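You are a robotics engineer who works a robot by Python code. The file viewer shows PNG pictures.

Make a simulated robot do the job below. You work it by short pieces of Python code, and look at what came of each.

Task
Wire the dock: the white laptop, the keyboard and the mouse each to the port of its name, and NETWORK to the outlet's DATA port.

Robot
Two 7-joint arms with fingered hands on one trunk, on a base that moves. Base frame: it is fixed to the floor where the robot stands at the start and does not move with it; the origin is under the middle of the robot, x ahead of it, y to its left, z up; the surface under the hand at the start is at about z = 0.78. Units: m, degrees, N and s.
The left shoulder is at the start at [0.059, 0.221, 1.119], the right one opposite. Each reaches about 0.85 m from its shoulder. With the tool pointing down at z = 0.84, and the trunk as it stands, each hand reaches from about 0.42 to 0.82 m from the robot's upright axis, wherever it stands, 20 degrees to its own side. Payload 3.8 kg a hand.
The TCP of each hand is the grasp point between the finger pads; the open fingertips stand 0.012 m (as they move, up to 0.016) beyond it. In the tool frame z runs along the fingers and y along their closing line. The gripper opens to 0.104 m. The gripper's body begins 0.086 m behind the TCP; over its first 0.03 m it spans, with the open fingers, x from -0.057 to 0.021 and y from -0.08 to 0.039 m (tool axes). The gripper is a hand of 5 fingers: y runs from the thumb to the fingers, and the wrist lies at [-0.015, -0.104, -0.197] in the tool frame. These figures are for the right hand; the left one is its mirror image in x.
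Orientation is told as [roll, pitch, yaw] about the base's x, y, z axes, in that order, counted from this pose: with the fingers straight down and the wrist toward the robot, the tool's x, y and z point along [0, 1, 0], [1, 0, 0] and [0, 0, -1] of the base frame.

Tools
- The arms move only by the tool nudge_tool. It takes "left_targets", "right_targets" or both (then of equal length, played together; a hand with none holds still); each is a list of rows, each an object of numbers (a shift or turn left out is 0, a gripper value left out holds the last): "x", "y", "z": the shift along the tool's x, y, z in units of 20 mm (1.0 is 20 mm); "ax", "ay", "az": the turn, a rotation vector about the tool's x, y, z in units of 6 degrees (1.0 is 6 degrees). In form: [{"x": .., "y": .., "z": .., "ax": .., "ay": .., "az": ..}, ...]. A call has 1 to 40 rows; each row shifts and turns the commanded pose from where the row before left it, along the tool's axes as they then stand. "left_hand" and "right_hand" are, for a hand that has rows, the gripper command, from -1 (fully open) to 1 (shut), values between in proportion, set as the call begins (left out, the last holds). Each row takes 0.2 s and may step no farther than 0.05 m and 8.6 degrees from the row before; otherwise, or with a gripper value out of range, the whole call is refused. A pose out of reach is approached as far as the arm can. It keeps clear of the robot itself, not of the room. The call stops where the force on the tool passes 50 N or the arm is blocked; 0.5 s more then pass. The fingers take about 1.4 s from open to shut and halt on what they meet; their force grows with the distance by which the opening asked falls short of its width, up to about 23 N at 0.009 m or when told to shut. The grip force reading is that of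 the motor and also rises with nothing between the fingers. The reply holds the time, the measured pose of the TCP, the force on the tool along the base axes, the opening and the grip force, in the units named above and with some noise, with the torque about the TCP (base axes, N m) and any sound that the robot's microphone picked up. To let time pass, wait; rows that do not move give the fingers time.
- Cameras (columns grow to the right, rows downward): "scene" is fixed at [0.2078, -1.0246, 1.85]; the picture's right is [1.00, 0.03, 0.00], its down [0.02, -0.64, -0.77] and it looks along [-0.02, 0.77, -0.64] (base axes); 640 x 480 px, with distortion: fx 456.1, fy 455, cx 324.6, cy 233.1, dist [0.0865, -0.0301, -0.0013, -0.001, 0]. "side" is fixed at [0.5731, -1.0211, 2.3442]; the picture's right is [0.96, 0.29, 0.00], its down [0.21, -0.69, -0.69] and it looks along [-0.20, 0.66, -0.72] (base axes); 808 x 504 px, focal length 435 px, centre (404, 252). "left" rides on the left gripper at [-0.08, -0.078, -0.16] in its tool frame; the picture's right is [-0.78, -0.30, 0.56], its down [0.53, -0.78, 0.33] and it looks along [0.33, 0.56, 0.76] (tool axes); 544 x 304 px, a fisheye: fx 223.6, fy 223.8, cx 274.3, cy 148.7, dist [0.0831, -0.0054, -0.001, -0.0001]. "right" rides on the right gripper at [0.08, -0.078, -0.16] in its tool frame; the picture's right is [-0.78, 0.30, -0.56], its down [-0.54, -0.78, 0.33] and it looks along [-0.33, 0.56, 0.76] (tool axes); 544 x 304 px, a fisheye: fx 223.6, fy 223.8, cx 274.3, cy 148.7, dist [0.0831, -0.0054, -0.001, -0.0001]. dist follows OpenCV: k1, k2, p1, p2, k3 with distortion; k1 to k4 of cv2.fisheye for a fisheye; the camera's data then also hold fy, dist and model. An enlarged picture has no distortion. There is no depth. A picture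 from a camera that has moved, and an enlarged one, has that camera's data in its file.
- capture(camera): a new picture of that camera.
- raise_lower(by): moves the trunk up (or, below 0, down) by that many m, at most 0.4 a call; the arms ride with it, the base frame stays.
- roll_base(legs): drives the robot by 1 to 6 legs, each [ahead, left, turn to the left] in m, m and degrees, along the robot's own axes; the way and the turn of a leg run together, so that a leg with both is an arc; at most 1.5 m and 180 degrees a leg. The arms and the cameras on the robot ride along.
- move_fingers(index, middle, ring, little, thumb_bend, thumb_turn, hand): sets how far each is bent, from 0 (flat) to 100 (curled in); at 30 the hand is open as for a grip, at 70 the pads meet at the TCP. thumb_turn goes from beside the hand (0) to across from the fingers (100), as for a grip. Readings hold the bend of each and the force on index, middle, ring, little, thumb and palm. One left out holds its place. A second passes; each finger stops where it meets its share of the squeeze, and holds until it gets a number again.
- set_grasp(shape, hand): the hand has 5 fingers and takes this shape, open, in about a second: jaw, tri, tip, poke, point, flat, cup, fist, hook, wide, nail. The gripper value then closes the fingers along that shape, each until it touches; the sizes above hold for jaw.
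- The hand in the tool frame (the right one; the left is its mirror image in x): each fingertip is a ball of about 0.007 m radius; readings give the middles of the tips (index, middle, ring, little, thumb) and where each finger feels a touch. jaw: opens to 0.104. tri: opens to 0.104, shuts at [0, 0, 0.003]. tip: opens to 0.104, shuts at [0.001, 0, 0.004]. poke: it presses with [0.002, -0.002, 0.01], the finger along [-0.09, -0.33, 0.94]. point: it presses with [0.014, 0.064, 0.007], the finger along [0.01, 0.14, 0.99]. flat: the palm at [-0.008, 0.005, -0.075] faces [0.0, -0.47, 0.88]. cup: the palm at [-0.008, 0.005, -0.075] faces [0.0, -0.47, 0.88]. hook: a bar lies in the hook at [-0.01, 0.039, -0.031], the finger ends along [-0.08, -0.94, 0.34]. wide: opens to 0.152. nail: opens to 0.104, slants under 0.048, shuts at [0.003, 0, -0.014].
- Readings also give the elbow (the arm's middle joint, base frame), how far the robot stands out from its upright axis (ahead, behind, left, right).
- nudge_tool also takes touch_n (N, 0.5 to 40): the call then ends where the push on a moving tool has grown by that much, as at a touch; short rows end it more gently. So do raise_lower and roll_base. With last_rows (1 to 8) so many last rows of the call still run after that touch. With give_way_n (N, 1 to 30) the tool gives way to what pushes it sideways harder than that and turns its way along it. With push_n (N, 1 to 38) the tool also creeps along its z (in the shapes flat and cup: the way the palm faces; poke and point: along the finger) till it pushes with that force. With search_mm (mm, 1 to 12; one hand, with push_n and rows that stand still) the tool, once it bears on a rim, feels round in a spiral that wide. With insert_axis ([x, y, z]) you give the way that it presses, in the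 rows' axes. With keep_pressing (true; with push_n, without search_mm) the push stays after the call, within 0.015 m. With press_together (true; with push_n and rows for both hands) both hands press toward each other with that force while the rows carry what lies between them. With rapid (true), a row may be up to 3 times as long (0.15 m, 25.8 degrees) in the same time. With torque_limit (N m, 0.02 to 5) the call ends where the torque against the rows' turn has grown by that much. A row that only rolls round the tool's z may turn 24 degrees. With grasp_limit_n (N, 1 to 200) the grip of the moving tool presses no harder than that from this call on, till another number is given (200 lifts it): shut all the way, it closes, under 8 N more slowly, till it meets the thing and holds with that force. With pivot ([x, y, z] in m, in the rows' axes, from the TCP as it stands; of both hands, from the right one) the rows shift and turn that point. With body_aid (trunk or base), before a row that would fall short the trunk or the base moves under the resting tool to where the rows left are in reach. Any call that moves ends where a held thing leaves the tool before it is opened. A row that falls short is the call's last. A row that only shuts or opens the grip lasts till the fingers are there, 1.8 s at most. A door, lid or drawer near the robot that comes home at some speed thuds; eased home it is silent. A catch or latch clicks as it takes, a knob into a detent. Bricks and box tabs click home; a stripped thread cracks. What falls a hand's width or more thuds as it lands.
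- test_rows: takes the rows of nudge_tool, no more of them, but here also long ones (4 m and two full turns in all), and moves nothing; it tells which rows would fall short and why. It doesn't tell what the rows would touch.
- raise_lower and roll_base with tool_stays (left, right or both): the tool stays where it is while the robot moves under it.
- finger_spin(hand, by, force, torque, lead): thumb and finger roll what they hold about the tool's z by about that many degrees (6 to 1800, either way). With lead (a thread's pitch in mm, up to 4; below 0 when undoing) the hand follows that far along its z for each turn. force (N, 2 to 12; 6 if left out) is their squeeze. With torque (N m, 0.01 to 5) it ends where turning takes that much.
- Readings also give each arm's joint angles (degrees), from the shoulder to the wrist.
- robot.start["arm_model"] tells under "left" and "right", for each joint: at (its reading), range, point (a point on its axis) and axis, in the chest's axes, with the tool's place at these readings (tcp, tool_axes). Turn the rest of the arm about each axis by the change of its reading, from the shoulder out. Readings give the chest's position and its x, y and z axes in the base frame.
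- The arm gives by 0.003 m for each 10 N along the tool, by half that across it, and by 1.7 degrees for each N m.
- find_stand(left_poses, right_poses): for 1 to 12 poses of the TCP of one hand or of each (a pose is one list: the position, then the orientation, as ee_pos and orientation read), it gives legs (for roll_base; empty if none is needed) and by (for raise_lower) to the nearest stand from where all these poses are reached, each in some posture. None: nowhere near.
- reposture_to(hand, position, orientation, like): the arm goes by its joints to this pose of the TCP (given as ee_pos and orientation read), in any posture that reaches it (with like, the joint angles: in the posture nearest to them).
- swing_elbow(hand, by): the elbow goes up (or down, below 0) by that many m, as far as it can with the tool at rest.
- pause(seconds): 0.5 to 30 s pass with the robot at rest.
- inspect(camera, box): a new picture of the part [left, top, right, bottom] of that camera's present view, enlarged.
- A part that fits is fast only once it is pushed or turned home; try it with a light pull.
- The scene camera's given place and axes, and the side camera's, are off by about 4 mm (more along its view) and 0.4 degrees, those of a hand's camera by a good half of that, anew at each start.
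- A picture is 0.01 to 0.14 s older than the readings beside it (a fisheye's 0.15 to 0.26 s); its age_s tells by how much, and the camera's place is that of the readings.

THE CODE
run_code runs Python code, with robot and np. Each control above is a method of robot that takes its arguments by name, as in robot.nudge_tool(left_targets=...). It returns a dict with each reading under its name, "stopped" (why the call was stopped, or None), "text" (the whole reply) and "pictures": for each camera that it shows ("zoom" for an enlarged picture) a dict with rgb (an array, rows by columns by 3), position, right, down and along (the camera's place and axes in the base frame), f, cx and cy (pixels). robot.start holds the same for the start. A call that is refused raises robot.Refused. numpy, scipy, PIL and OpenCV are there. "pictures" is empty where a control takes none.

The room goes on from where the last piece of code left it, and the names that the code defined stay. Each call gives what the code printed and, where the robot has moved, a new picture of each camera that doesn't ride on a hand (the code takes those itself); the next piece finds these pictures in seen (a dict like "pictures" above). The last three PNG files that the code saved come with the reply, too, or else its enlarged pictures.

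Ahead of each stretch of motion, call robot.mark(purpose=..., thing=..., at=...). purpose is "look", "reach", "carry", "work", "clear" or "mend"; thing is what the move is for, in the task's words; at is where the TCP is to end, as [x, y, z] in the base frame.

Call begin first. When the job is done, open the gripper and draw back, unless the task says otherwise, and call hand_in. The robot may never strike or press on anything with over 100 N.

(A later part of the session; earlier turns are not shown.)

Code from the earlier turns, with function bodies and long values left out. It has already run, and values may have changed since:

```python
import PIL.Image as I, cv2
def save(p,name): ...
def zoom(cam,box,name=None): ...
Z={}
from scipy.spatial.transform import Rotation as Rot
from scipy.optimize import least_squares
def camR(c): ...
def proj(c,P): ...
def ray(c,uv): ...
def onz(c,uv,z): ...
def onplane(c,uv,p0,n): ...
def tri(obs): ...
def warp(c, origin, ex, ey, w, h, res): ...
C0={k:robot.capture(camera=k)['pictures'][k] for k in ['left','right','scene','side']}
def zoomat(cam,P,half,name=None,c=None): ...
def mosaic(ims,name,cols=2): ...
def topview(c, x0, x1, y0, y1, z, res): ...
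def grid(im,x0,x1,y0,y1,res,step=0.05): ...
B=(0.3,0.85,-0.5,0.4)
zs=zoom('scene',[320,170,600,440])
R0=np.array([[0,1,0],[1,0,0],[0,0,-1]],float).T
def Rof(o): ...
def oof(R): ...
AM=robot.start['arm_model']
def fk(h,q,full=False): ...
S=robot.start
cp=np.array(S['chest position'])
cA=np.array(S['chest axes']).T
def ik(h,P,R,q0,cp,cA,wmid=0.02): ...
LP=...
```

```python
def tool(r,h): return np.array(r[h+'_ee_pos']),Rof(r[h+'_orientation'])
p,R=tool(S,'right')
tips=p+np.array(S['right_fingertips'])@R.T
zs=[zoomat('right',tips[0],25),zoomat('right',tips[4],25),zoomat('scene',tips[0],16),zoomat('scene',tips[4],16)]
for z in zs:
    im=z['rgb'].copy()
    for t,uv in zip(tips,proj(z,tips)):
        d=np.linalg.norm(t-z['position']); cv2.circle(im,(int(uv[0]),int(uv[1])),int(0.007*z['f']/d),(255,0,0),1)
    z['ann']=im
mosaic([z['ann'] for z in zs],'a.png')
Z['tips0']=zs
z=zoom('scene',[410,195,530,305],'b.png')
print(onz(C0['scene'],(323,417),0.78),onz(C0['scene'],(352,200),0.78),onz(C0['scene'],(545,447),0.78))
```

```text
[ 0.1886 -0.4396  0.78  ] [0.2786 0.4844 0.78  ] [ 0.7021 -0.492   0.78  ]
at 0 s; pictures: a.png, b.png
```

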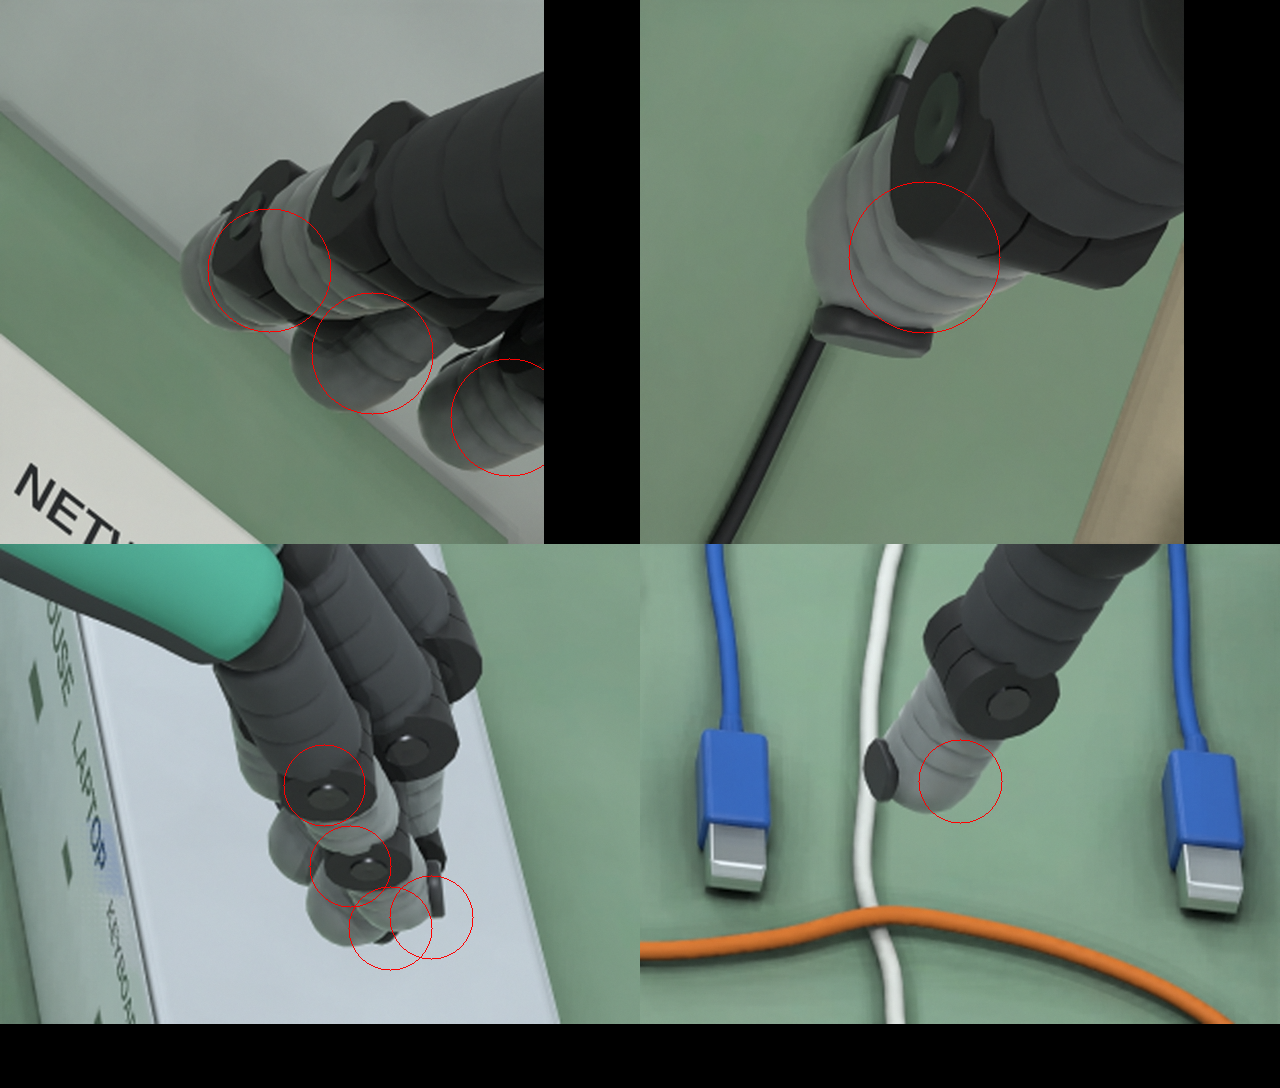

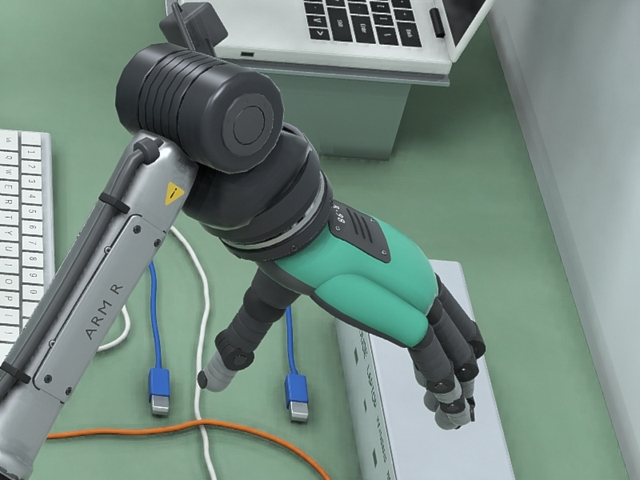

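```python
robot.mark(purpose='reach',thing='laptop cable plug',at=[0.36,-0.118,0.785])
r=robot.set_grasp(shape='nail',hand='right'); print(r['text'])
z=zoom('scene',[430,225,520,300],'a.png')
z=zoom('side',[425,310,505,380],'b.png')
save(robot.capture(camera='right')['pictures']['right'],'c.png')
```

```text
time_s: 0.9
left_ee_pos: [0.5756, 0.2056, 1.0367]
left_orientation: [0.0, 0.0, 0.1]
left_ft_force: [1.0, 0.1, -1.2]
left_ft_torque: [-0.01, 0.02, -0.04]
left_opening: 0.1038
left_gripper_force: 0.0
left_shape: jaw
left_bend: [30.0, 30.0, 30.0, 30.0, 30.0, 97.0]
left_finger forces: [0.0, 0.0, 0.1, 0.0, 0.0, 0.1]
left_fingertips: [[-0.0054, 0.0584, 0.0034], [0.0108, 0.0593, 0.0037], [0.0279, 0.0599, 0.0003], [0.0428, 0.0571, -0.019], [0.0001, -0.0596, 0.0012]]
left_joint angles: [61.6, 18.2, -13.0, 104.4, 22.6, -113.7, 18.1]
left_elbow: [0.2943, 0.3082, 0.9694]
right_ee_pos: [0.5371, -0.2568, 1.0701]
right_orientation: [0.1, 0.0, -0.1]
right_ft_force: [0.1, -0.3, 0.2]
right_ft_torque: [-0.01, -0.05, -0.02]
right_opening: 0.103
right_gripper_force: 0.1
right_shape: nail
right_bend: [31.0, 90.0, 92.0, 92.0, 30.0, 97.0]
right_finger forces: [0.0, 0.1, 0.0, 0.1, 0.0, 0.0]
right_fingertips: [[0.0009, 0.058, 0.0028], [-0.0087, -0.0041, -0.041], [-0.0254, -0.008, -0.0498], [-0.0362, -0.0088, -0.0551], [0.0004, -0.0591, 0.0012]]
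right_joint angles: [72.4, 50.1, -29.0, 110.2, 56.9, -103.8, 35.0]
right_elbow: [0.2486, -0.4341, 1.0511]
trunk travel left (down, up): [-0.2, 0.256]
robot x, y, heading: [0.003, 0.0008, -0.1]
stands out: [0.652, 0.316, 0.373, 0.516]
chest position: [0.0211, -0.0001, 1.1259]
chest axes: [[0.9851, 0.0, -0.1722], [0.0, 1.0, 0.0], [0.1722, 0.0, 0.9851]]
at 1 s; pictures: scene, side, a.png, b.png, c.png
```

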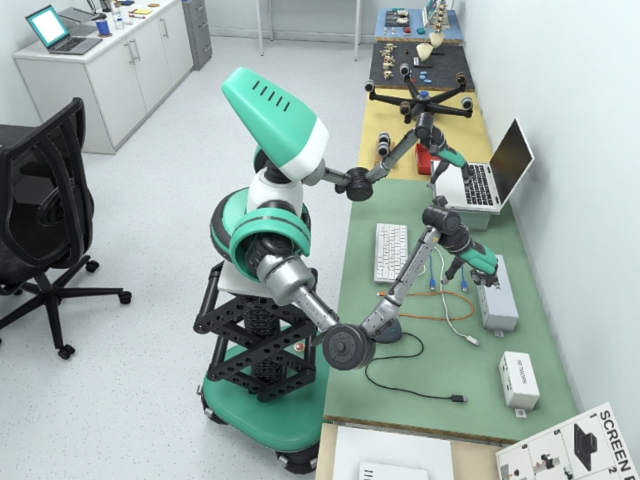

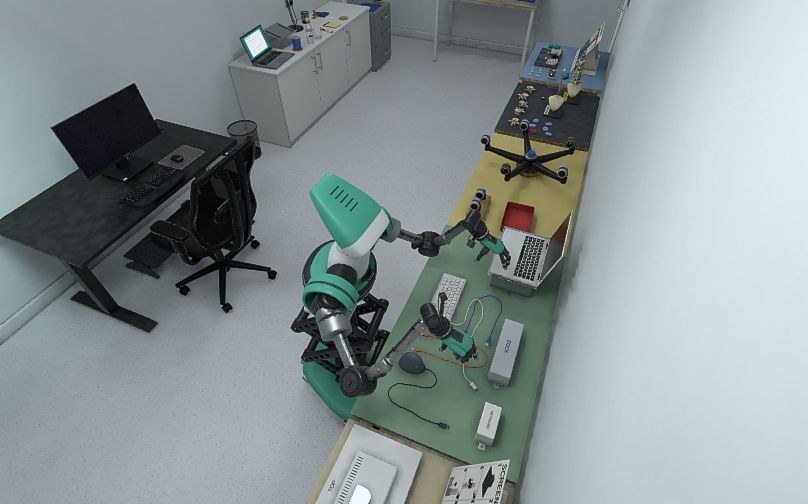

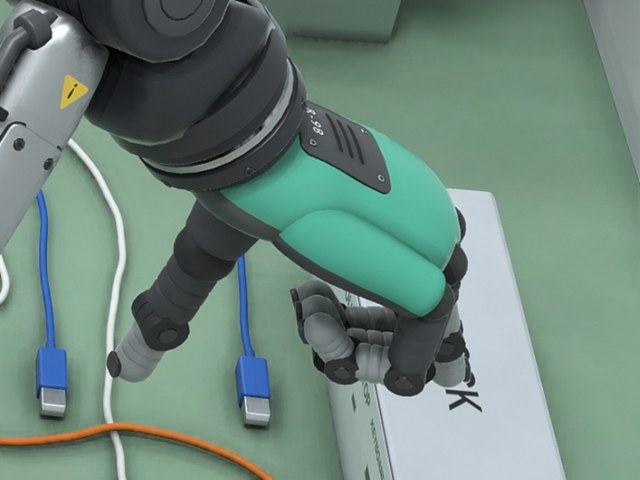

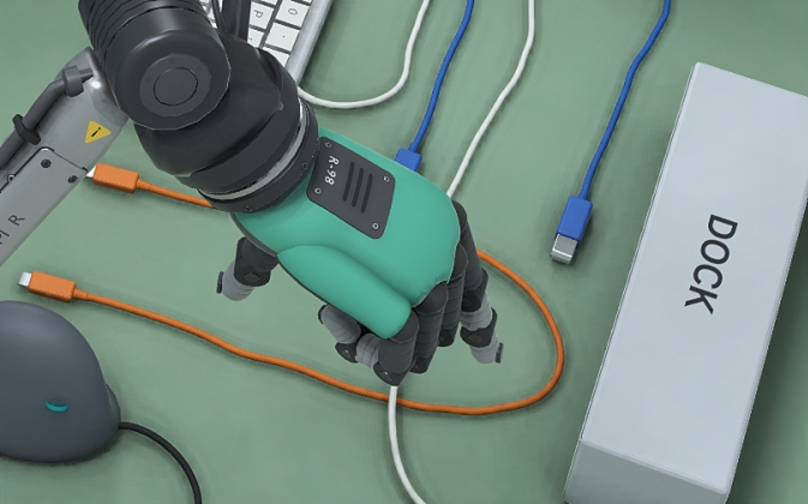

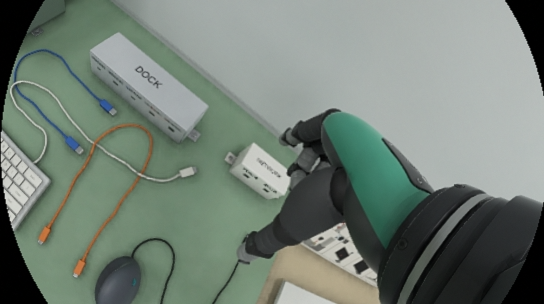

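```python
zsn=zoom('scene',[430,225,520,300]); zsd=zoom('side',[425,310,505,380])
p,R=tool(r,'right')
for n,uv,xt in (('PIP l',(405,381),-0.053),('DIP l',(339,371),-0.048),('tip l',(322,331),-0.0362),('thumb',(135,365),0.0),('idx',(452,372),0.001)):
    P=onplane(zsn,uv,p+R@np.array([xt,0,0]),R[:,0]); print(n,R.T@(P-p))
# feature patches on level planes
def patch(c,P,half=0.02,res=0.0002,ex=(0,-1,0),ey=(-1,0,0)):
    n=int(round(2*half/res))+1; ex=np.array(ex,float);ey=np.array(ey,float)
    return warp(c,np.array(P)-half*ex-half*ey,ex,ey,n,n,res)
def look(cam,P,half=0.02,c=None):
    c=c or robot.capture(camera=cam)['pictures'][cam]
    d=np.linalg.norm(np.array(P)-c['position'])
    hp=max(1.25*half*c['f']/d*(1.25 if cam in('left','right') else 1),8)
    return zoomat(cam,P,hp,c=c)
F={'b1':[0.634,0.006,0.790],'b2':[0.533,0.01,0.790],'wh':[0.612,-0.207,0.787],'orA':[0.374,-0.038,0.786],'orB':[0.358,-0.117,0.786],'bk':[0.53,-0.385,0.787],
'dtabR':[0.69,-0.18,0.784],'dtabL':[0.722,0.103,0.784],'otabL':[0.692,-0.276,0.784],'ltab':[0.678,0.277,0.784],'DOCK':[0.709,-0.04,0.842],'NET':[0.69,-0.345,0.842],'kb':[0.43,0.04,0.80],'kb2':[0.45,0.2,0.80]}
C1={k:robot.capture(camera=k)['pictures'][k] for k in ['left','right','scene','side']}
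V1={}
for k,P in F.items():
    for cam in C1:
        u,v=proj(C1[cam],P)[0]; H,W=C1[cam]['rgb'].shape[:2]
        if 5<u<W-5 and 5<v<H-5:
            try: V1[k,cam]=look(cam,P,0.028,C1[cam])
            except Exception as e: print(k,cam,e)
ks=list(F)
def sheet(ks,name):
    ims=[]
    for cam in C1:
        for k in ks:
            im=patch(V1[k,cam],F[k],0.028,0.00028) if (k,cam) in V1 else np.zeros((201,201,3),np.uint8)
            im=im.copy(); cv2.putText(im,k+' '+cam,(3,12),0,0.45,(255,0,0),1); ims.append(im)
    mosaic(ims,name,len(ks))
sheet(ks[:7],'a.png'); sheet(ks[7:],'b.png')
```

```text
PIP l [-0.053   0.0105 -0.0503]
DIP l [-0.048  -0.0108 -0.0495]
tip l [-0.0362 -0.0156 -0.0571]
thumb [ 0.     -0.0648 -0.0016]
idx [ 0.001   0.0522 -0.0003]
at 1 s; pictures: a.png, b.png
```

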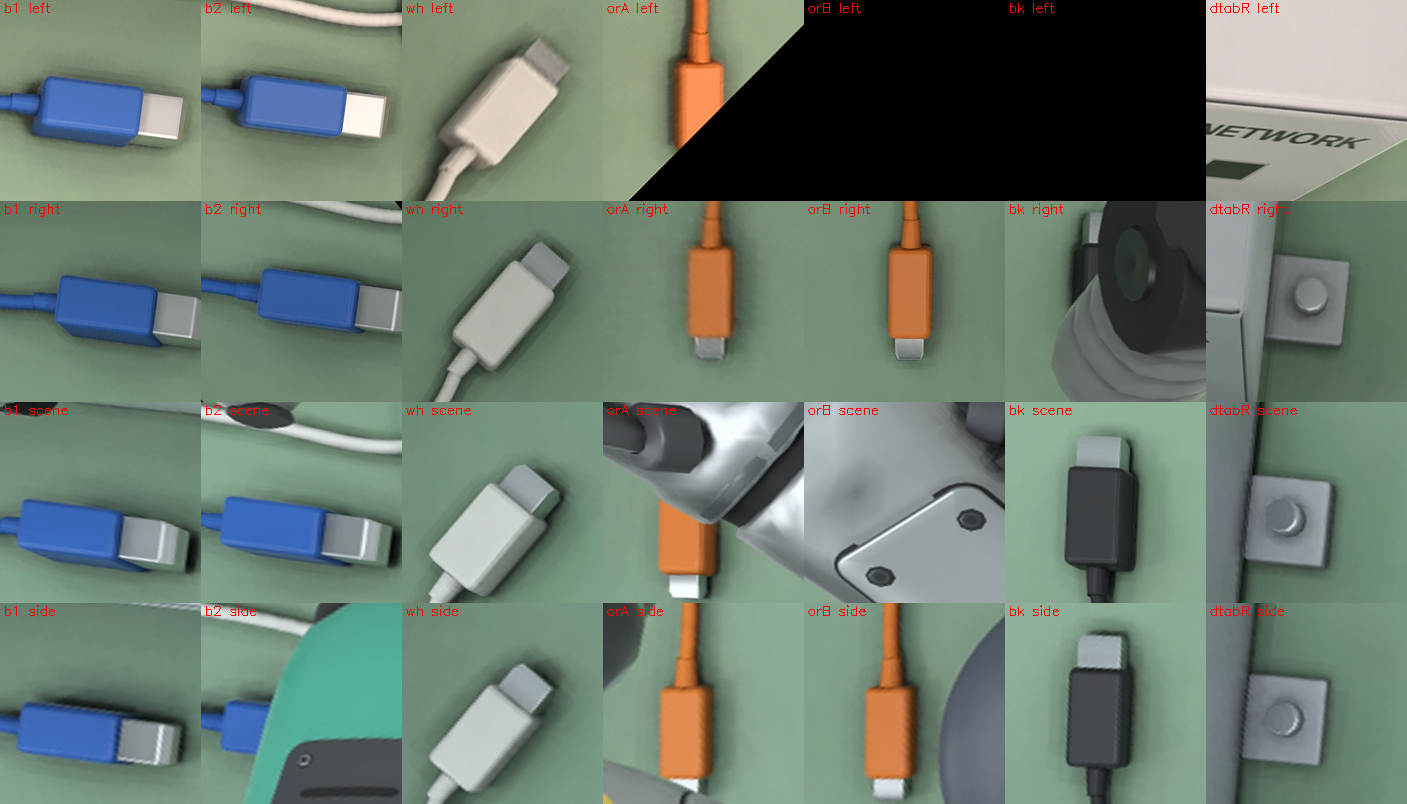

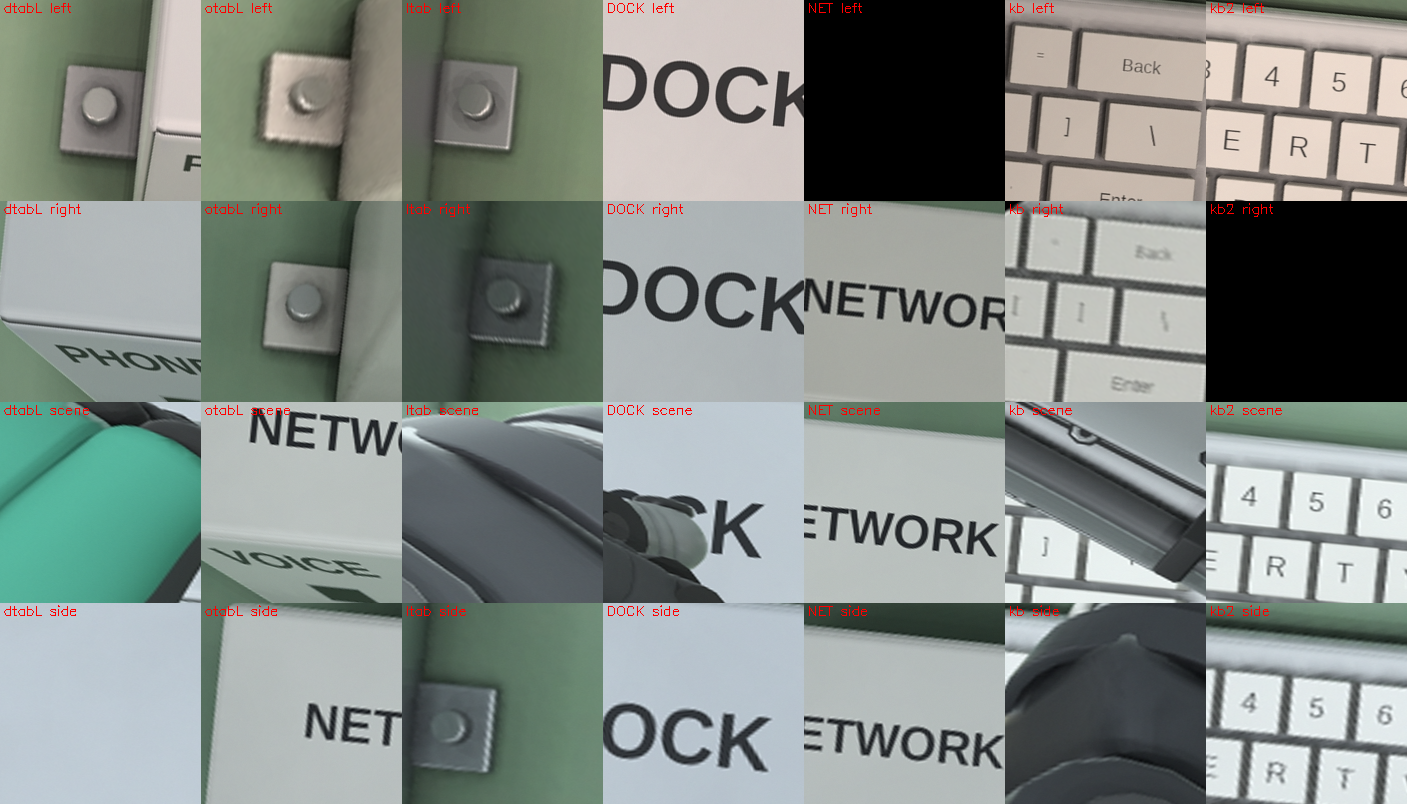

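```python
Zu=np.array([0,0,1.])
def dvec(a): return np.array([np.cos(np.radians(a)),np.sin(np.radians(a)),0])
def Rg(h,a,th,side='little'):
    d=dvec(a); c,s=np.cos(np.radians(th)),np.sin(np.radians(th))
    z=-Zu*c+d*s; x=d*c+Zu*s
    if (h=='right')==(side=='little'): x=-x
    return np.array([x,np.cross(z,x),z]).T
def margin(h,q):
    rg=np.array(AM[h]['range']); return np.minimum(q-rg[:,0],rg[:,1]-q).min()
def sols(h,P,R,cp,cA,n=10,seed=0):
    rg=np.array(AM[h]['range']); rs=np.random.RandomState(seed); out=[]
    for i in range(n):
        q0=np.array(S[h+'_joint angles']) if i==0 else rs.uniform(rg[:,0],rg[:,1])
        q,e=ik(h,P,R,q0,cp,cA)
        if e<0.05 and not any(np.abs(q-o).max()<25 for o in out): out.append(q)
    return out
T=[('orB',[0.358,-0.117,0.785],180),('orA',[0.374,-0.038,0.785],180),('dockL',[0.65,-0.035,0.812],-6.6),('wh',[0.61,-0.207,0.785],-42),('dockK',[0.645,-0.084,0.812],-6.6),
('bk',[0.53,-0.385,0.785],0),('dockM',[0.657,0.016,0.812],-6.6),('b1',[0.634,0.006,0.785],-96),('b2',[0.533,0.01,0.785],-96),('dockN',[0.64,-0.134,0.812],-6.6),('data',[0.635,-0.365,0.812],-6.6)]
import time;t0=time.time()
for k,P,a in T:
    R=Rg('right',a,25); ss=sols('right',P,R,cp,cA,6)
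    print(k,robot.find_stand(right_poses=[list(P)+list(oof(R))])['text'].replace('\n',' '))
    for q in ss: print('    ',np.round(q),round(margin('right',q)),np.round(cp+cA@fk('right',q,True)[2][3],2))
print(time.time()-t0)
```

```text
orB legs: [] by: 0.0
     [ 106.   18. -122.   99.  105. -101.  159.] 13 [ 0.35 -0.29  1.14]
     [ 109.   16. -125.   99.  -72.   98.  -22.] 17 [ 0.35 -0.28  1.15]
orA legs: [] by: 0.0
     [ 104.    3. -119.   84.  110. -103.  158.] 12 [ 0.35 -0.21  1.12]
     [ 105.    2. -122.   84.  -68.  102.  -23.] 13 [ 0.35 -0.21  1.13]
dockL legs: [] by: -0.1
     [ 70.  26. -65.  74.  73. -50. -55.] 49 [ 0.3  -0.33  1.  ]
     [  64.   23.  -54.   74. -114.   56.  123.] 46 [ 0.3  -0.31  0.97]
     [ 80.  29. -79.  74. -97.  43. 127.] 45 [ 0.31 -0.34  1.03]
wh legs: [] by: 0.0
     [ 54.  49. -55.  98.  43. -51. -11.] 46 [ 0.22 -0.43  0.98]
     [  31.   23.  -16.   98. -151.   67.  143.] 13 [ 0.19 -0.33  0.88]
     [  46.   44.  -44.   98. -139.   55.  163.] 9 [ 0.21 -0.41  0.95]
     [ 103.   51. -119.   98. -132.   30. -160.] 12 [ 0.27 -0.43  1.12]
dockK legs: [] by: -0.1
     [ 66.  32. -59.  78.  75. -53. -60.] 55 [ 0.29 -0.36  0.99]
     [  63.   31.  -54.   78. -108.   56.  119.] 53 [ 0.28 -0.35  0.98]
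     [ 80.  36. -80.  78. -92.  42. 122.] 50 [ 0.3  -0.37  1.04]
bk legs: [] by: -0.1
     [  35.   69.  -33.   83.  112.  -62. -107.] 52 [ 0.13 -0.49  1.02]
     [ 30.  65. -23.  83. -73.  65.  74.] 50 [ 0.13 -0.48  1.  ]
     [ 80.  76. -90.  83. -46.  51.  64.] 57 [ 0.15 -0.5   1.09]
     [ 85. -12.  97.  83. 135. 109.  10.] 6 [ 0.34 -0.19  1.04]
dockM legs: [] by: -0.1
     [ 73.  19. -68.  68.  71. -49. -52.] 42 [ 0.32 -0.29  1.  ]
     [  71.   17.  -63.   68. -112.   51.  127.] 40 [ 0.32 -0.28  0.99]
b1 legs: [[0.075, 0.075, 0.0]] by: 0.0
     [ 81.  -5. -87.  50.  29. -85.  59.] 18 [ 0.33 -0.17  1.03]
     [  93.   -7. -110.   50. -127.   78. -113.] 16 [ 0.34 -0.16  1.08]
b2 legs: [] by: -0.1
     [  91.    4. -105.   81.   44.  -94.   81.] 21 [ 0.35 -0.21  1.07]
     [ 101.    0. -116.   81. -124.   87.  -93.] 23 [ 0.35 -0.2   1.11]
dockN legs: [] by: -0.1
     [ 63.  38. -55.  80.  79. -54. -65.] 61 [ 0.27 -0.38  0.99]
     [  59.   35.  -47.   80. -106.   58.  114.] 57 [ 0.26 -0.37  0.97]
     [ 75.  43. -74.  80. -89.  45. 116.] 56 [ 0.28 -0.4   1.03]
data legs: [] by: -0.2
     [  79.   58.  -79.   62.  124.  -55. -104.] 40 [ 0.23 -0.45  1.06]
     [ 57.  49. -36.  62. -84.  69.  81.] 46 [ 0.23 -0.43  1.  ]
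     [ 77.  58. -75.  62. -59.  56.  76.] 59 [ 0.23 -0.45  1.06]
     [ 96.  -6. 107.  62. 126.  91.  26.] 17 [ 0.35 -0.22  1.09]
16.90369963645935
at 1 s; pictures: scene, side
```

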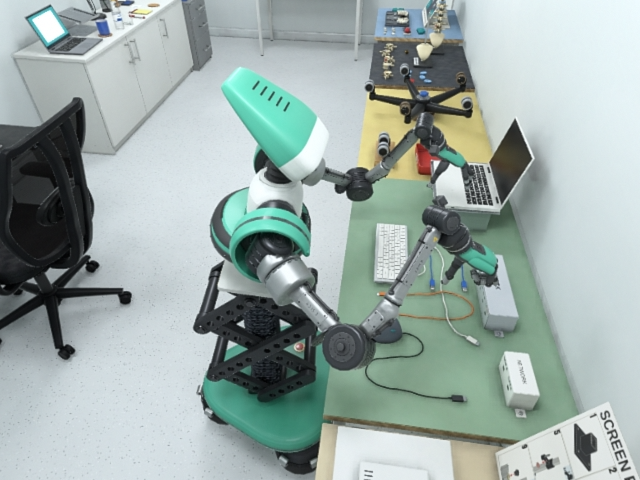

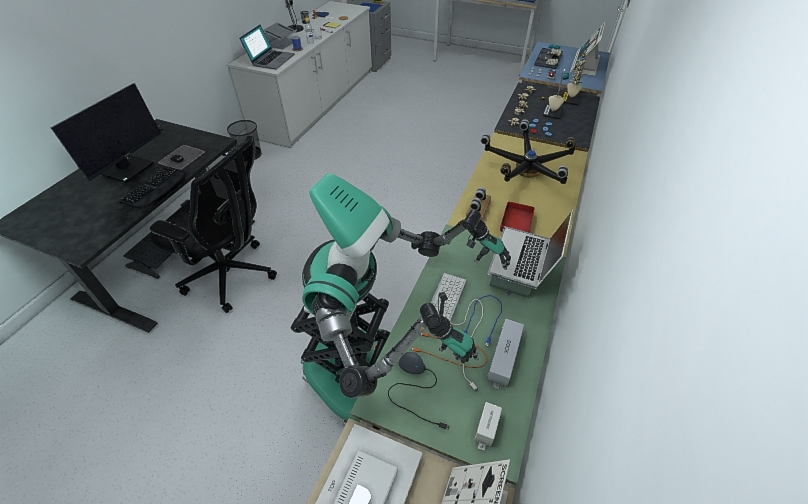

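```python
CORR={k:np.zeros(6) for k in C1}
def fix(c,corr=None):
    x=(corr or CORR)[c['cam']]; R=camR(c); d=dict(c)
    d['position']=c['position']+R.T@x[3:]; R2=Rot.from_rotvec(x[:3]).as_matrix()@R
    d['right'],d['down'],d['along']=R2; return d
def cap(cam):
    c=robot.capture(camera=cam)['pictures'][cam]; c['cam']=cam; return c
def lookat(cam,P,half=0.02,c=None):
    c=c or cap(cam); cf=fix(c)
    u,v=proj(cf,P)[0]; H,W=c['rgb'].shape[:2]
    if not(3<u<W-3 and 3<v<H-3) or np.dot(np.array(P)-cf['position'],cf['along'])<0.02: return None
    d=np.linalg.norm(np.array(P)-cf['position'])
    hp=max(1.25*half*c['f']/d*(1.2 if cam in('left','right') else 1),8); hx=hp*(W/H if cam in('scene','side') else 1)
    try: z=zoom(cam,[int(round(max(0,u-hx))),int(round(max(0,v-hp))),int(round(min(W,u+hx))),int(round(min(H,v+hp)))])
    except robot.Refused as e: return None
    z['cam']=cam; return z
TOP=(np.array([0,-1.,0]),np.array([-1.,0,0]))
FACE=(dvec(-96.6),-Zu)
FT={}  # name -> dict(P,ax,hw,hh,tpl)
def addf(n,P,ax,hw,hh): FT[n]=dict(P=np.array(P,float),ax=ax,hw=hw,hh=hh,tpl=None)
RES=0.00015
def fpatch(z,f,m=0.0,P=None):
    P=f['P'] if P is None else P
    nw=int(round((f['hw']+m)/RES)); nh=int(round((f['hh']+m)/RES)); ex,ey=f['ax']
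    return warp(fix(z),P-nw*RES*ex-nh*RES*ey,ex,ey,2*nw+1,2*nh+1,RES)
def prep(im):
    g=cv2.cvtColor(im,cv2.COLOR_RGB2GRAY).astype(np.float32)
    return cv2.GaussianBlur(g,(0,0),2)-cv2.GaussianBlur(g,(0,0),14)
def match(z,f,m=0.012):
    im=fpatch(z,f,m); s=cv2.matchTemplate(prep(im),f['tpl'],cv2.TM_CCOEFF_NORMED)
    _,mx,_,(i,j)=cv2.minMaxLoc(s)
    if not(0<i<s.shape[1]-1 and 0<j<s.shape[0]-1): return None,0
    di=0.5*(s[j,i-1]-s[j,i+1])/(s[j,i-1]-2*s[j,i]+s[j,i+1]); dj=0.5*(s[j-1,i]-s[j+1,i])/(s[j-1,i]-2*s[j,i]+s[j+1,i])
    o=np.array([i+di-(s.shape[1]-1)/2,j+dj-(s.shape[0]-1)/2])*RES
    return proj(fix(z),f['P']+o[0]*f['ax'][0]+o[1]*f['ax'][1])[0],mx
def settpl(n,z):
    f=FT[n]; k=int(round((f['hw']+0.005)/RES))-int(round(f['hw']/RES)); k2=int(round((f['hh']+0.005)/RES))-int(round(f['hh']/RES))
    f['tpl']=prep(fpatch(z,f,0.005))[k2:-k2,k:-k].copy(); f['img']=fpatch(z,f)
OBS=[]  # (feature, camera data, uv, score, tag)
def slim(z): return {k:v for k,v in z.items() if k!='rgb'}
for n,P in zip(['pPH','pMO','pLA','pKB','pNW'],[[0.6795,0.0648,0.8097],[0.6737,0.0144,0.812],[0.668,-0.0365,0.8127],[0.6623,-0.086,0.8149],[0.6562,-0.1356,0.8161]]):
    addf(n,np.array(P)+[0,0,0.007],FACE,0.017,0.015)
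pv=onz(Z['r_out'],(203,298),0.816); pd=onz(Z['r_out'],(308,375),0.817); print(pv,pd)
addf('pVO',pv+[0,0,0.007],FACE,0.017,0.015); addf('pDA',pd+[0,0,0.007],FACE,0.017,0.015)
addf('DOCK',[0.709,-0.042,0.843],TOP,0.022,0.012); addf('NET',[0.69,-0.352,0.843],TOP,0.024,0.010)
addf('kb',[0.43,0.04,0.80],TOP,0.018,0.018); addf('kb2',[0.45,0.19,0.80],TOP,0.018,0.018); addf('kb3',[0.44,0.27,0.80],TOP,0.018,0.018);addf('kb4',[0.385,0.03,0.80],TOP,0.016,0.016)
addf('dtabR',[0.691,-0.182,0.786],TOP,0.006,0.006); addf('otabL',[0.692,-0.277,0.786],TOP,0.006,0.006); addf('ltab',[0.678,0.278,0.786],TOP,0.006,0.006)
addf('lapk',[0.665,0.335,0.90],TOP,0.02,0.02)
C1={k:cap(k) for k in C1}
V={}
for n,f in FT.items():
    for cam in C1:
        z=lookat(cam,f['P'],max(f['hw'],f['hh'])+0.012,C1[cam])
        if z is not None: V[n,cam]=z
def sheet2(ks,name,V=V):
    ims=[]
    for cam in C1:
        for k in ks:
            im=cv2.resize(fpatch(V[k,cam],FT[k],0.008),None,fx=.45,fy=.45,interpolation=cv2.INTER_AREA) if (k,cam) in V else np.zeros((50,50,3),np.uint8)
            im=im.copy(); cv2.putText(im,k+' '+cam,(3,12),0,0.45,(255,0,0),1); ims.append(im)
    mosaic(ims,name,len(ks))
ks=list(FT); sheet2(ks[:8],'a.png'); sheet2(ks[8:],'b.png')
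```

```text
[ 0.6577 -0.3166  0.816 ] [ 0.6518 -0.3719  0.817 ]
at 1 s; pictures: a.png, b.png
```

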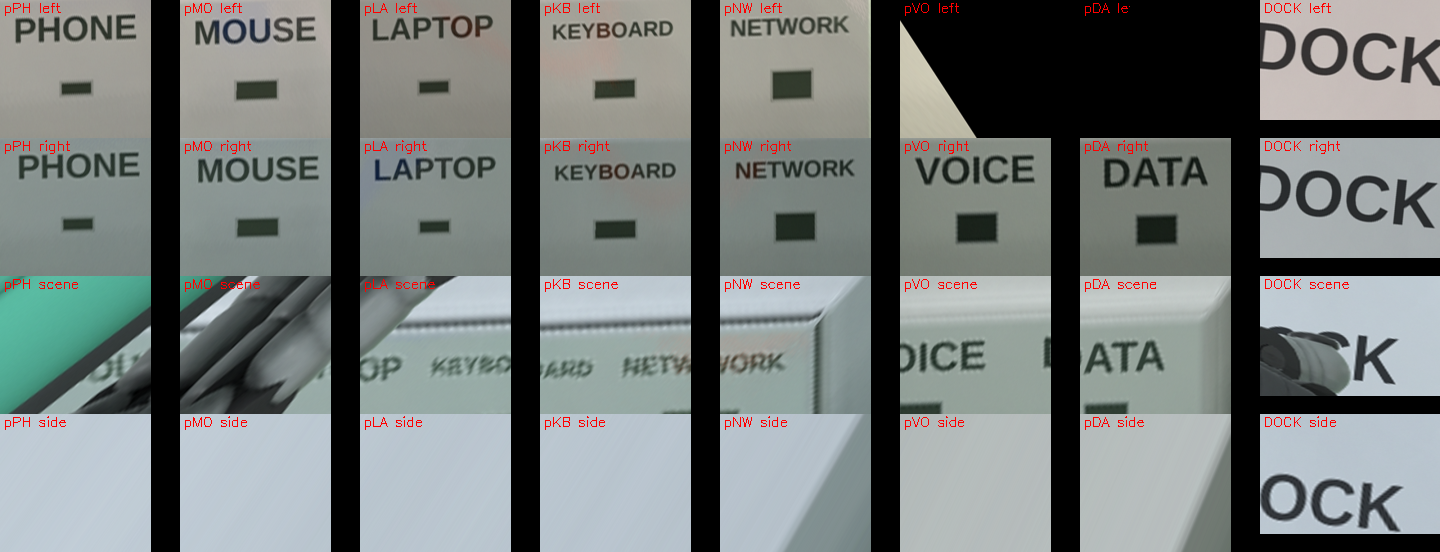

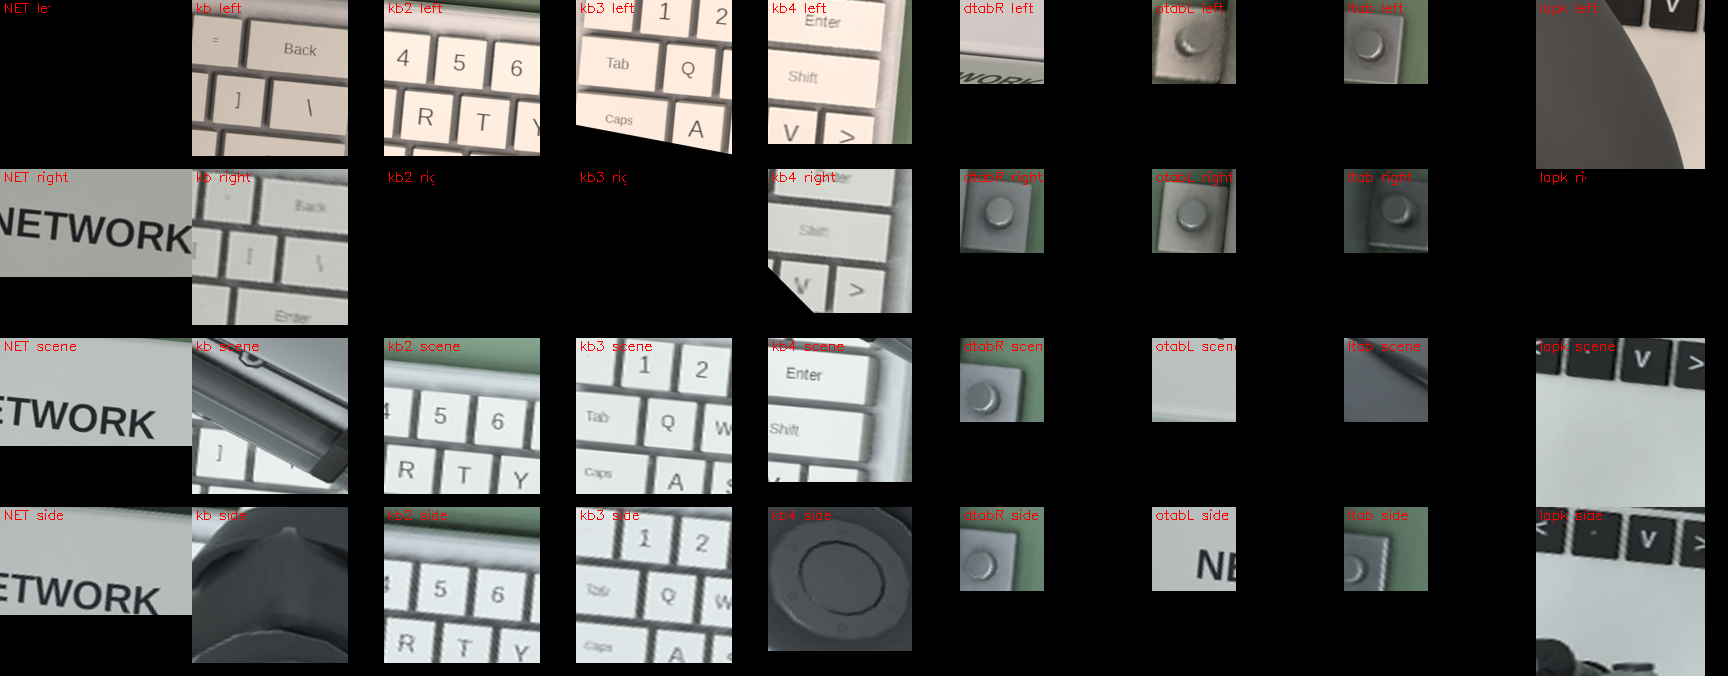

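```python
PORTS=['pPH','pMO','pLA','pKB','pNW','pVO','pDA']
def darkcenter(z,f):
    im=fpatch(z,f,0.002); g=cv2.GaussianBlur(cv2.cvtColor(im,cv2.COLOR_RGB2GRAY).astype(np.float32),(0,0),1.5)
    h,w=g.shape; lo=np.percentile(g,3); hi=np.percentile(g,75)
    m=(g<(lo+hi)/2).astype(np.uint8); n,lab,st,ce=cv2.connectedComponentsWithStats(m)
    k=1+np.argmax(st[1:,4]); c=ce[k]; ys,xs=np.nonzero(lab==k)
    return f['P']+(c[0]-(w-1)/2)*RES*f['ax'][0]+(c[1]-(h-1)/2)*RES*f['ax'][1], (np.sqrt(12*xs.var())*RES*1000,np.sqrt(12*ys.var())*RES*1000)
for n in PORTS:
    P=FT[n]['P']-[0,0,0.007]
    addf('l'+n[1:],P+[0,0,0.0195],FACE,0.019,0.005)
    V['l'+n[1:],'right']=V[n,'right']
    if (n,'left') in V: V['l'+n[1:],'left']=V[n,'left']
    addf(n,P,FACE,0.010,0.007)
    P,sz=darkcenter(V[n,'right'],FT[n]); FT[n]['P']=P; print(n,P,np.round(sz,1))
use={'DOCK':['right','left','side'],'NET':['right','scene','side'],'kb':['left','right'],'kb2':['left','scene','side'],'kb3':['scene','left','side'],'kb4':['left','right','scene'],'dtabR':['right','scene','side'],'otabL':['right','left'],'ltab':['left','right','side']}
for n in PORTS: 
    use[n]=use['l'+n[1:]]=['right','left'] if n not in('pVO','pDA') else ['right']
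OBS=[]
for n,cams in use.items():
    settpl(n,V[n,cams[0]])
    for cam in cams:
        uv,sc=match(V[n,cam],FT[n],0.012 if n[0] not in 'pl' or n=='ltab' else 0.005)
        print(n,cam,round(sc,2),end=' | ')
        if sc>0.6: OBS.append((n,slim(V[n,cam]),uv,sc,'v0'))
    print()
```

```text
pPH [0.6794 0.0639 0.811 ] [9.9 3.8]
pMO [0.6736 0.0136 0.8121] [13.5  5.9]
pLA [ 0.668  -0.0362  0.8131] [9.7 3.8]
pKB [ 0.6623 -0.086   0.8144] [13.4  5.9]
pNW [ 0.6562 -0.1356  0.8165] [13.   9.1]
pVO [ 0.6577 -0.3171  0.816 ] [13.2  9.5]
pDA [ 0.6518 -0.3723  0.8164] [13.2  9.5]
DOCK right 1.0 | DOCK left 0.94 | DOCK side 0.99 | 
NET right 1.0 | NET scene 0 | NET side 0.99 | 
kb left 1.0 | kb right 0.94 | 
kb2 left 1.0 | kb2 scene 0.94 | kb2 side 0.97 | 
kb3 scene 1.0 | kb3 left 0.97 | kb3 side 0.98 | 
kb4 left 1.0 | kb4 right 0.94 | kb4 scene 0.93 | 
dtabR right 1.0 | dtabR scene 0.64 | dtabR side 0.6 | 
otabL right 1.0 | otabL left 0.75 | 
ltab left 1.0 | ltab right 0.6 | ltab side 0.64 | 
pPH right 1.0 | pPH left 1.0 | 
lPH right 1.0 | lPH left 0.99 | 
pMO right 1.0 | pMO left 0.99 | 
lMO right 1.0 | lMO left 0.98 | 
pLA right 1.0 | pLA left 1.0 | 
lLA right 1.0 | lLA left 0.98 | 
pKB right 1.0 | pKB left 0.99 | 
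lKB right 1.0 | lKB left 0.97 | 
pNW right 1.0 | pNW left 0.99 | 
lNW right 1.0 | lNW left 0.97 | 
pVO right 1.0 | 
lVO right 1.0 | 
pDA right 1.0 | 
lDA right 1.0 |
at 1 s; pictures: none, as the robot has not moved
```

```python
CAMS=['left','right','scene','side']
uv,sc=match(V['NET','scene'],FT['NET'],0.02); print(sc)
if sc>0.8: OBS.append(('NET',slim(V['NET','scene']),uv,sc,'v0'))
KNOWN=[]  # (P known in base, camera data, uv, sigma)
def BA(verbose=True,apply=True):
    names=sorted({o[0] for o in OBS}); ix={n:i for i,n in enumerate(names)}
    tags=sorted({(o[4],o[1]['cam']) for o in OBS if o[1]['cam'] in('left','right')}); tx={t:i for i,t in enumerate(tags)}
    x0=np.r_[np.concatenate([CORR[c] for c in CAMS]),np.concatenate([FT[n]['P'] for n in names]),np.zeros(6*len(tags))]
    pre=[]
    for n,c,uv,sc,tag in OBS:
        d=camR(c)@ray(c,uv); sig=0.00012 if n[0] in'pl' and n!='ltab' or n in('DOCK','NET') else 0.0004
        if c['cam'] in('scene','side'): sig=max(sig,0.00025)
        pre.append((ix[n],CAMS.index(c['cam']),camR(c),c['position'],d,sig,tx.get((tag,c['cam']),-1)))
    prek=[(np.array(P),CAMS.index(c['cam']),camR(c),c['position'],camR(c)@ray(c,uv),s) for P,c,uv,s in KNOWN]
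    N=len(names)
    def res(x,parts=False):
        cs=x[:24].reshape(4,6); Ps=x[24:24+3*N].reshape(-1,3); vs=x[24+3*N:].reshape(-1,6); out=[]
        dR=Rot.from_rotvec(cs[:,:3]).as_matrix()
        for i,k,R,p,d,s,t in pre:
            q=dR[k]@(R@(Ps[i]-p)-cs[k,3:])
            if t>=0: q=q+np.cross(vs[t,:3],q)-vs[t,3:]
            out.append((q-d*np.dot(q,d))/s)
        e1=np.array(out); out=[]
        for P,k,R,p,d,s in prek:
            q=dR[k]@(R@(P-p)-cs[k,3:]); out.append((q-d*np.dot(q,d))/s)
        e2=np.array(out).reshape(-1,3)
        pr=np.concatenate([cs[k]/np.r_[[np.radians(.25 if k<2 else .4)]*3,[.0025 if k<2 else .005]*3] for k in range(4)])
        pv=(vs/np.r_[[np.radians(.02)]*3,[.00012]*3]).ravel()
        G=lambda n:Ps[ix[n]]; st=[]
        for pf in 'pl':
            a=[G(pf+s) for s in('PH','MO','LA','KB','NW')]
            if pf=='p':
                for j in range(3): st+=list((a[j]-2*a[j+1]+a[j+2])/0.0001)
                st+=[(a[0][2]-a[4][2])/0.0001]
            st+=[(G(pf+'VO')[2]-G(pf+'DA')[2])/(0.0001 if pf=='p' else .001)]
        st+=[(G('dtabR')[2]-G(n)[2])/0.0005 for n in('otabL','ltab')]
        st+=[(G(n)[2]-0.815)/0.02 for n in('pVO','pDA')]+[(G(n)[2]-0.835)/0.02 for n in('lVO','lDA')]
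        if parts: return e1,e2,np.array(st)
        return np.r_[e1.ravel(),e2.ravel(),pr,pv,st]
    s=least_squares(res,x0,x_scale=0.001,loss='soft_l1',f_scale=2.5); x=s.x
    sd=np.sqrt(np.diag(np.linalg.pinv(s.jac.T@s.jac)))
    e1,e2,st=res(x,True)
    if apply:
        for k,c in enumerate(CAMS): CORR[c]=x[6*k:6*k+6]
        for n in names: FT[n]['P']=x[24+3*ix[n]:27+3*ix[n]]
    if verbose:
        print('cost',round(s.cost,1),'n',len(pre))
        for k,c in enumerate(CAMS): print(c,np.round(np.degrees(x[6*k:6*k+3]),2),np.round(x[6*k+3:6*k+6]*1e3,1),'sd',np.round(np.degrees(sd[6*k:6*k+3]),2),np.round(sd[6*k+3:6*k+6]*1e3,1))
        for n in names:
            if verbose>1 or n[0]=='p': print(n,x[24+3*ix[n]:27+3*ix[n]],np.round(sd[24+3*ix[n]:27+3*ix[n]]*1e3,1))
        print('bad',[(o[0],o[1]['cam'],o[4],round(np.linalg.norm(e),1)) for o,e in zip(OBS,e1) if np.linalg.norm(e)>2.5],'known',np.round(np.linalg.norm(e2,axis=1),1))
BA(2)
```

```text
0.993913471698761
cost 8.9 n 48
left [-0.    0.22 -0.25] [ 1.7 -0.   2.5] sd [0.16 0.16 0.14] [2.  2.  2.2]
right [-0.13  0.24  0.01] [ 0.5 -0.4 -4.1] sd [0.17 0.17 0.13] [1.8 1.8 2.1]
scene [ 0.14 -0.18  0.02] [ 1.1  0.7 -1.2] sd [0.14 0.16 0.2 ] [4.  3.8 3.3]
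side [ 0.14 -0.16 -0.03] [1.1 1.7 0.6] sd [0.13 0.13 0.19] [3.9 4.  4. ]
DOCK [ 0.7059 -0.039   0.848 ] [2.3 1.9 2.6]
NET [ 0.6872 -0.3478  0.8477] [2.3 2.  2.6]
dtabR [ 0.6928 -0.1785  0.7817] [2.4 1.9 2.8]
kb [0.4312 0.0421 0.7977] [2.2 2.  2.8]
kb2 [0.4512 0.1918 0.7977] [2.3 2.3 3. ]
kb3 [0.4465 0.2655 0.7979] [2.3 2.5 3.2]
kb4 [0.3862 0.0322 0.7973] [2.2 2.  2.7]
lDA [ 0.6524 -0.3707  0.835 ] [ 7.4  7.4 14.2]
lKB [ 0.6615 -0.082   0.8351] [2.2 1.9 2.6]
lLA [ 0.6667 -0.0325  0.8341] [2.3 1.9 2.6]
lMO [0.6718 0.0183 0.8343] [2.3 2.  2.6]
lNW [ 0.6565 -0.1318  0.8343] [2.2 1.9 2.6]
lPH [0.6769 0.0683 0.8333] [2.3 2.1 2.6]
lVO [ 0.6578 -0.3146  0.835 ] [ 7.6  5.4 14.2]
ltab [0.6809 0.2804 0.7815] [2.5 2.6 2.8]
otabL [ 0.6942 -0.2752  0.7817] [2.5 2.  2.8]
pDA [ 0.6522 -0.3709  0.815 ] [ 7.1  7.1 14.1]
pKB [ 0.6612 -0.0821  0.8157] [2.3 1.9 2.6]
pLA [ 0.6663 -0.0324  0.8157] [2.3 1.9 2.6]
pMO [0.6713 0.0173 0.8157] [2.3 2.  2.6]
pNW [ 0.6561 -0.1319  0.8157] [2.3 1.9 2.6]
pPH [0.6764 0.0671 0.8157] [2.3 2.1 2.6]
pVO [ 0.6579 -0.3151  0.815 ] [ 7.3  5.2 14.1]
bad [] known []
at 1 s; pictures: none, as the robot has not moved
```

```python
from scipy.interpolate import PchipInterpolator, CubicSpline
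LAST=r
def Rp(h,a,th,ph=0,side='little'):
    return Rot.from_rotvec(dvec(a)*np.radians(ph)).as_matrix()@Rg(h,a,th,side)
def params(h,R,aref=0,side='little'):
    # inverse of Rp
    def f(x): return Rot.from_matrix(Rp(h,*x,side)@R.T).as_rotvec()
    y=R[:,1]*(1 if (h=='right')==(side=='little') else -1); a=np.degrees(np.arctan2(y[1],y[0]))-90; a=(a-aref+180)%360-180+aref
    return least_squares(f,[a,10,0]).x
def cur(h,aref=0):
    p,R=tool(LAST,h); return np.r_[p,params(h,R,aref)]
def torows(poses,p,R):
    rows=[]
    for p2,R2 in poses:
        t=R.T@(p2-p)/0.02; w=np.degrees(Rot.from_matrix(R.T@R2).as_rotvec())/6
        rows.append(dict(zip(['x','y','z','ax','ay','az'],[round(float(v),5) for v in np.r_[t,w]]))); p,R=p2,R2
    return rows
def path(h,wps,step=0.035,dang=7.5,n=None,aref=None,ease=True):
    W=np.array([cur(h,wps[0][3] if aref is None else aref)]+[np.r_[w,np.zeros(6-len(w))] for w in wps],float)
    seg=np.maximum(np.linalg.norm(np.diff(W[:,:3],axis=0),axis=1)/step,np.linalg.norm(np.diff(W[:,3:],axis=0),axis=1)/dang)+1e-6
    s=np.r_[0,np.cumsum(seg)]; sp=PchipInterpolator(s,W,axis=0) if len(W)>2 else (lambda t:W[0]+np.outer(t/s[-1],W[1]-W[0]))
    tt=np.linspace(0,s[-1],400); Q=sp(tt)
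    Rs=Rot.from_matrix([Rp(h,*q[3:]) for q in Q])
    dl=np.maximum(np.linalg.norm(np.diff(Q[:,:3],axis=0),axis=1)/step,np.degrees((Rs[:-1].inv()*Rs[1:]).magnitude())/dang)
    L=np.r_[0,np.cumsum(dl+1e-9)]
    def wts(n):
        w=np.ones(n)
        if ease and n>=4: w[0]=0.5; w[-1]=0.35; w[-2]=0.75
        return w
    if n is None:
        n=1
        while wts(n).sum()<L[-1]: n+=1
    w=wts(n); ts=np.interp(np.cumsum(w)/w.sum()*L[-1],L,tt); Q=sp(ts)
    p,R=tool(LAST,h)
    return torows([(q[:3],Rp(h,*q[3:])) for q in Q],p,R)
def show(r,hs=('left','right')):
    print('t',r['time_s'],'stopped:',r['stopped'])
    for h in hs:
        p,R=tool(r,h); print(h,p,np.round(params(h,R),1),'F',r[h+'_ft_force'],'T',r[h+'_ft_torque'],'open',r[h+'_opening'],'grip',r[h+'_gripper_force'],'ff',r[h+'_finger forces'])
        print('   q',r[h+'_joint angles'],'tips',r[h+'_fingertips'][0],r[h+'_fingertips'][4])
    known=set(S.keys())
    for l in r['text'].split('\n'):
        if l.split(':')[0] not in known or l.startswith('chest pos') or l.startswith('robot x'): print('  ',l)
def go(hs=None,**kw):
    global LAST
    LAST=robot.nudge_tool(**kw); show(LAST,hs or [h for h in('left','right') if h+'_targets' in kw]); return LAST
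def gval(w): return 1-2*w/0.104
zB=lookat('right',[0.358,-0.115,0.784],0.025); zA=lookat('right',[0.374,-0.036,0.784],0.025)
zB2=lookat('side',[0.358,-0.115,0.784],0.025); zA2=lookat('side',[0.374,-0.036,0.784],0.025)
def tv(z,P,half=0.025,res=0.0001,a=0):
    ex,ey=dvec(a-90),-dvec(a)
    im=patch(fix(z),P,half,res,ex,ey).copy(); n=im.shape[0]//2
    for k in range(-int(half/0.005),int(half/0.005)+1):
        o=int(round(n+k*0.005/res)); L=14 if k==0 else 6
        cv2.line(im,(o,0),(o,L),(255,0,0),1); cv2.line(im,(0,o),(L,o),(255,0,0),1)
    cv2.drawMarker(im,(n,n),(255,0,0),cv2.MARKER_CROSS,12,1); return im
mosaic([tv(zB,[0.358,-0.115,0.784]),tv(zA,[0.374,-0.036,0.784]),tv(zB2,[0.358,-0.115,0.784]),tv(zA2,[0.374,-0.036,0.784])],'a.png')
rows=path('right',[[0.43,-0.16,0.97,-145,15],[0.385,-0.115,0.85,-180,25]])
print(len(rows)); print(robot.test_rows(right_targets=rows)['text'])
```

```text
14
every row is in reach
right fingertips at the last pose, as now bent (base frame): [[0.384, -0.173, 0.848], [0.394, -0.111, 0.893], [0.383, -0.107, 0.907], [0.375, -0.105, 0.916], [0.383, -0.056, 0.849]]
at 1 s; pictures: scene, side, a.png
```

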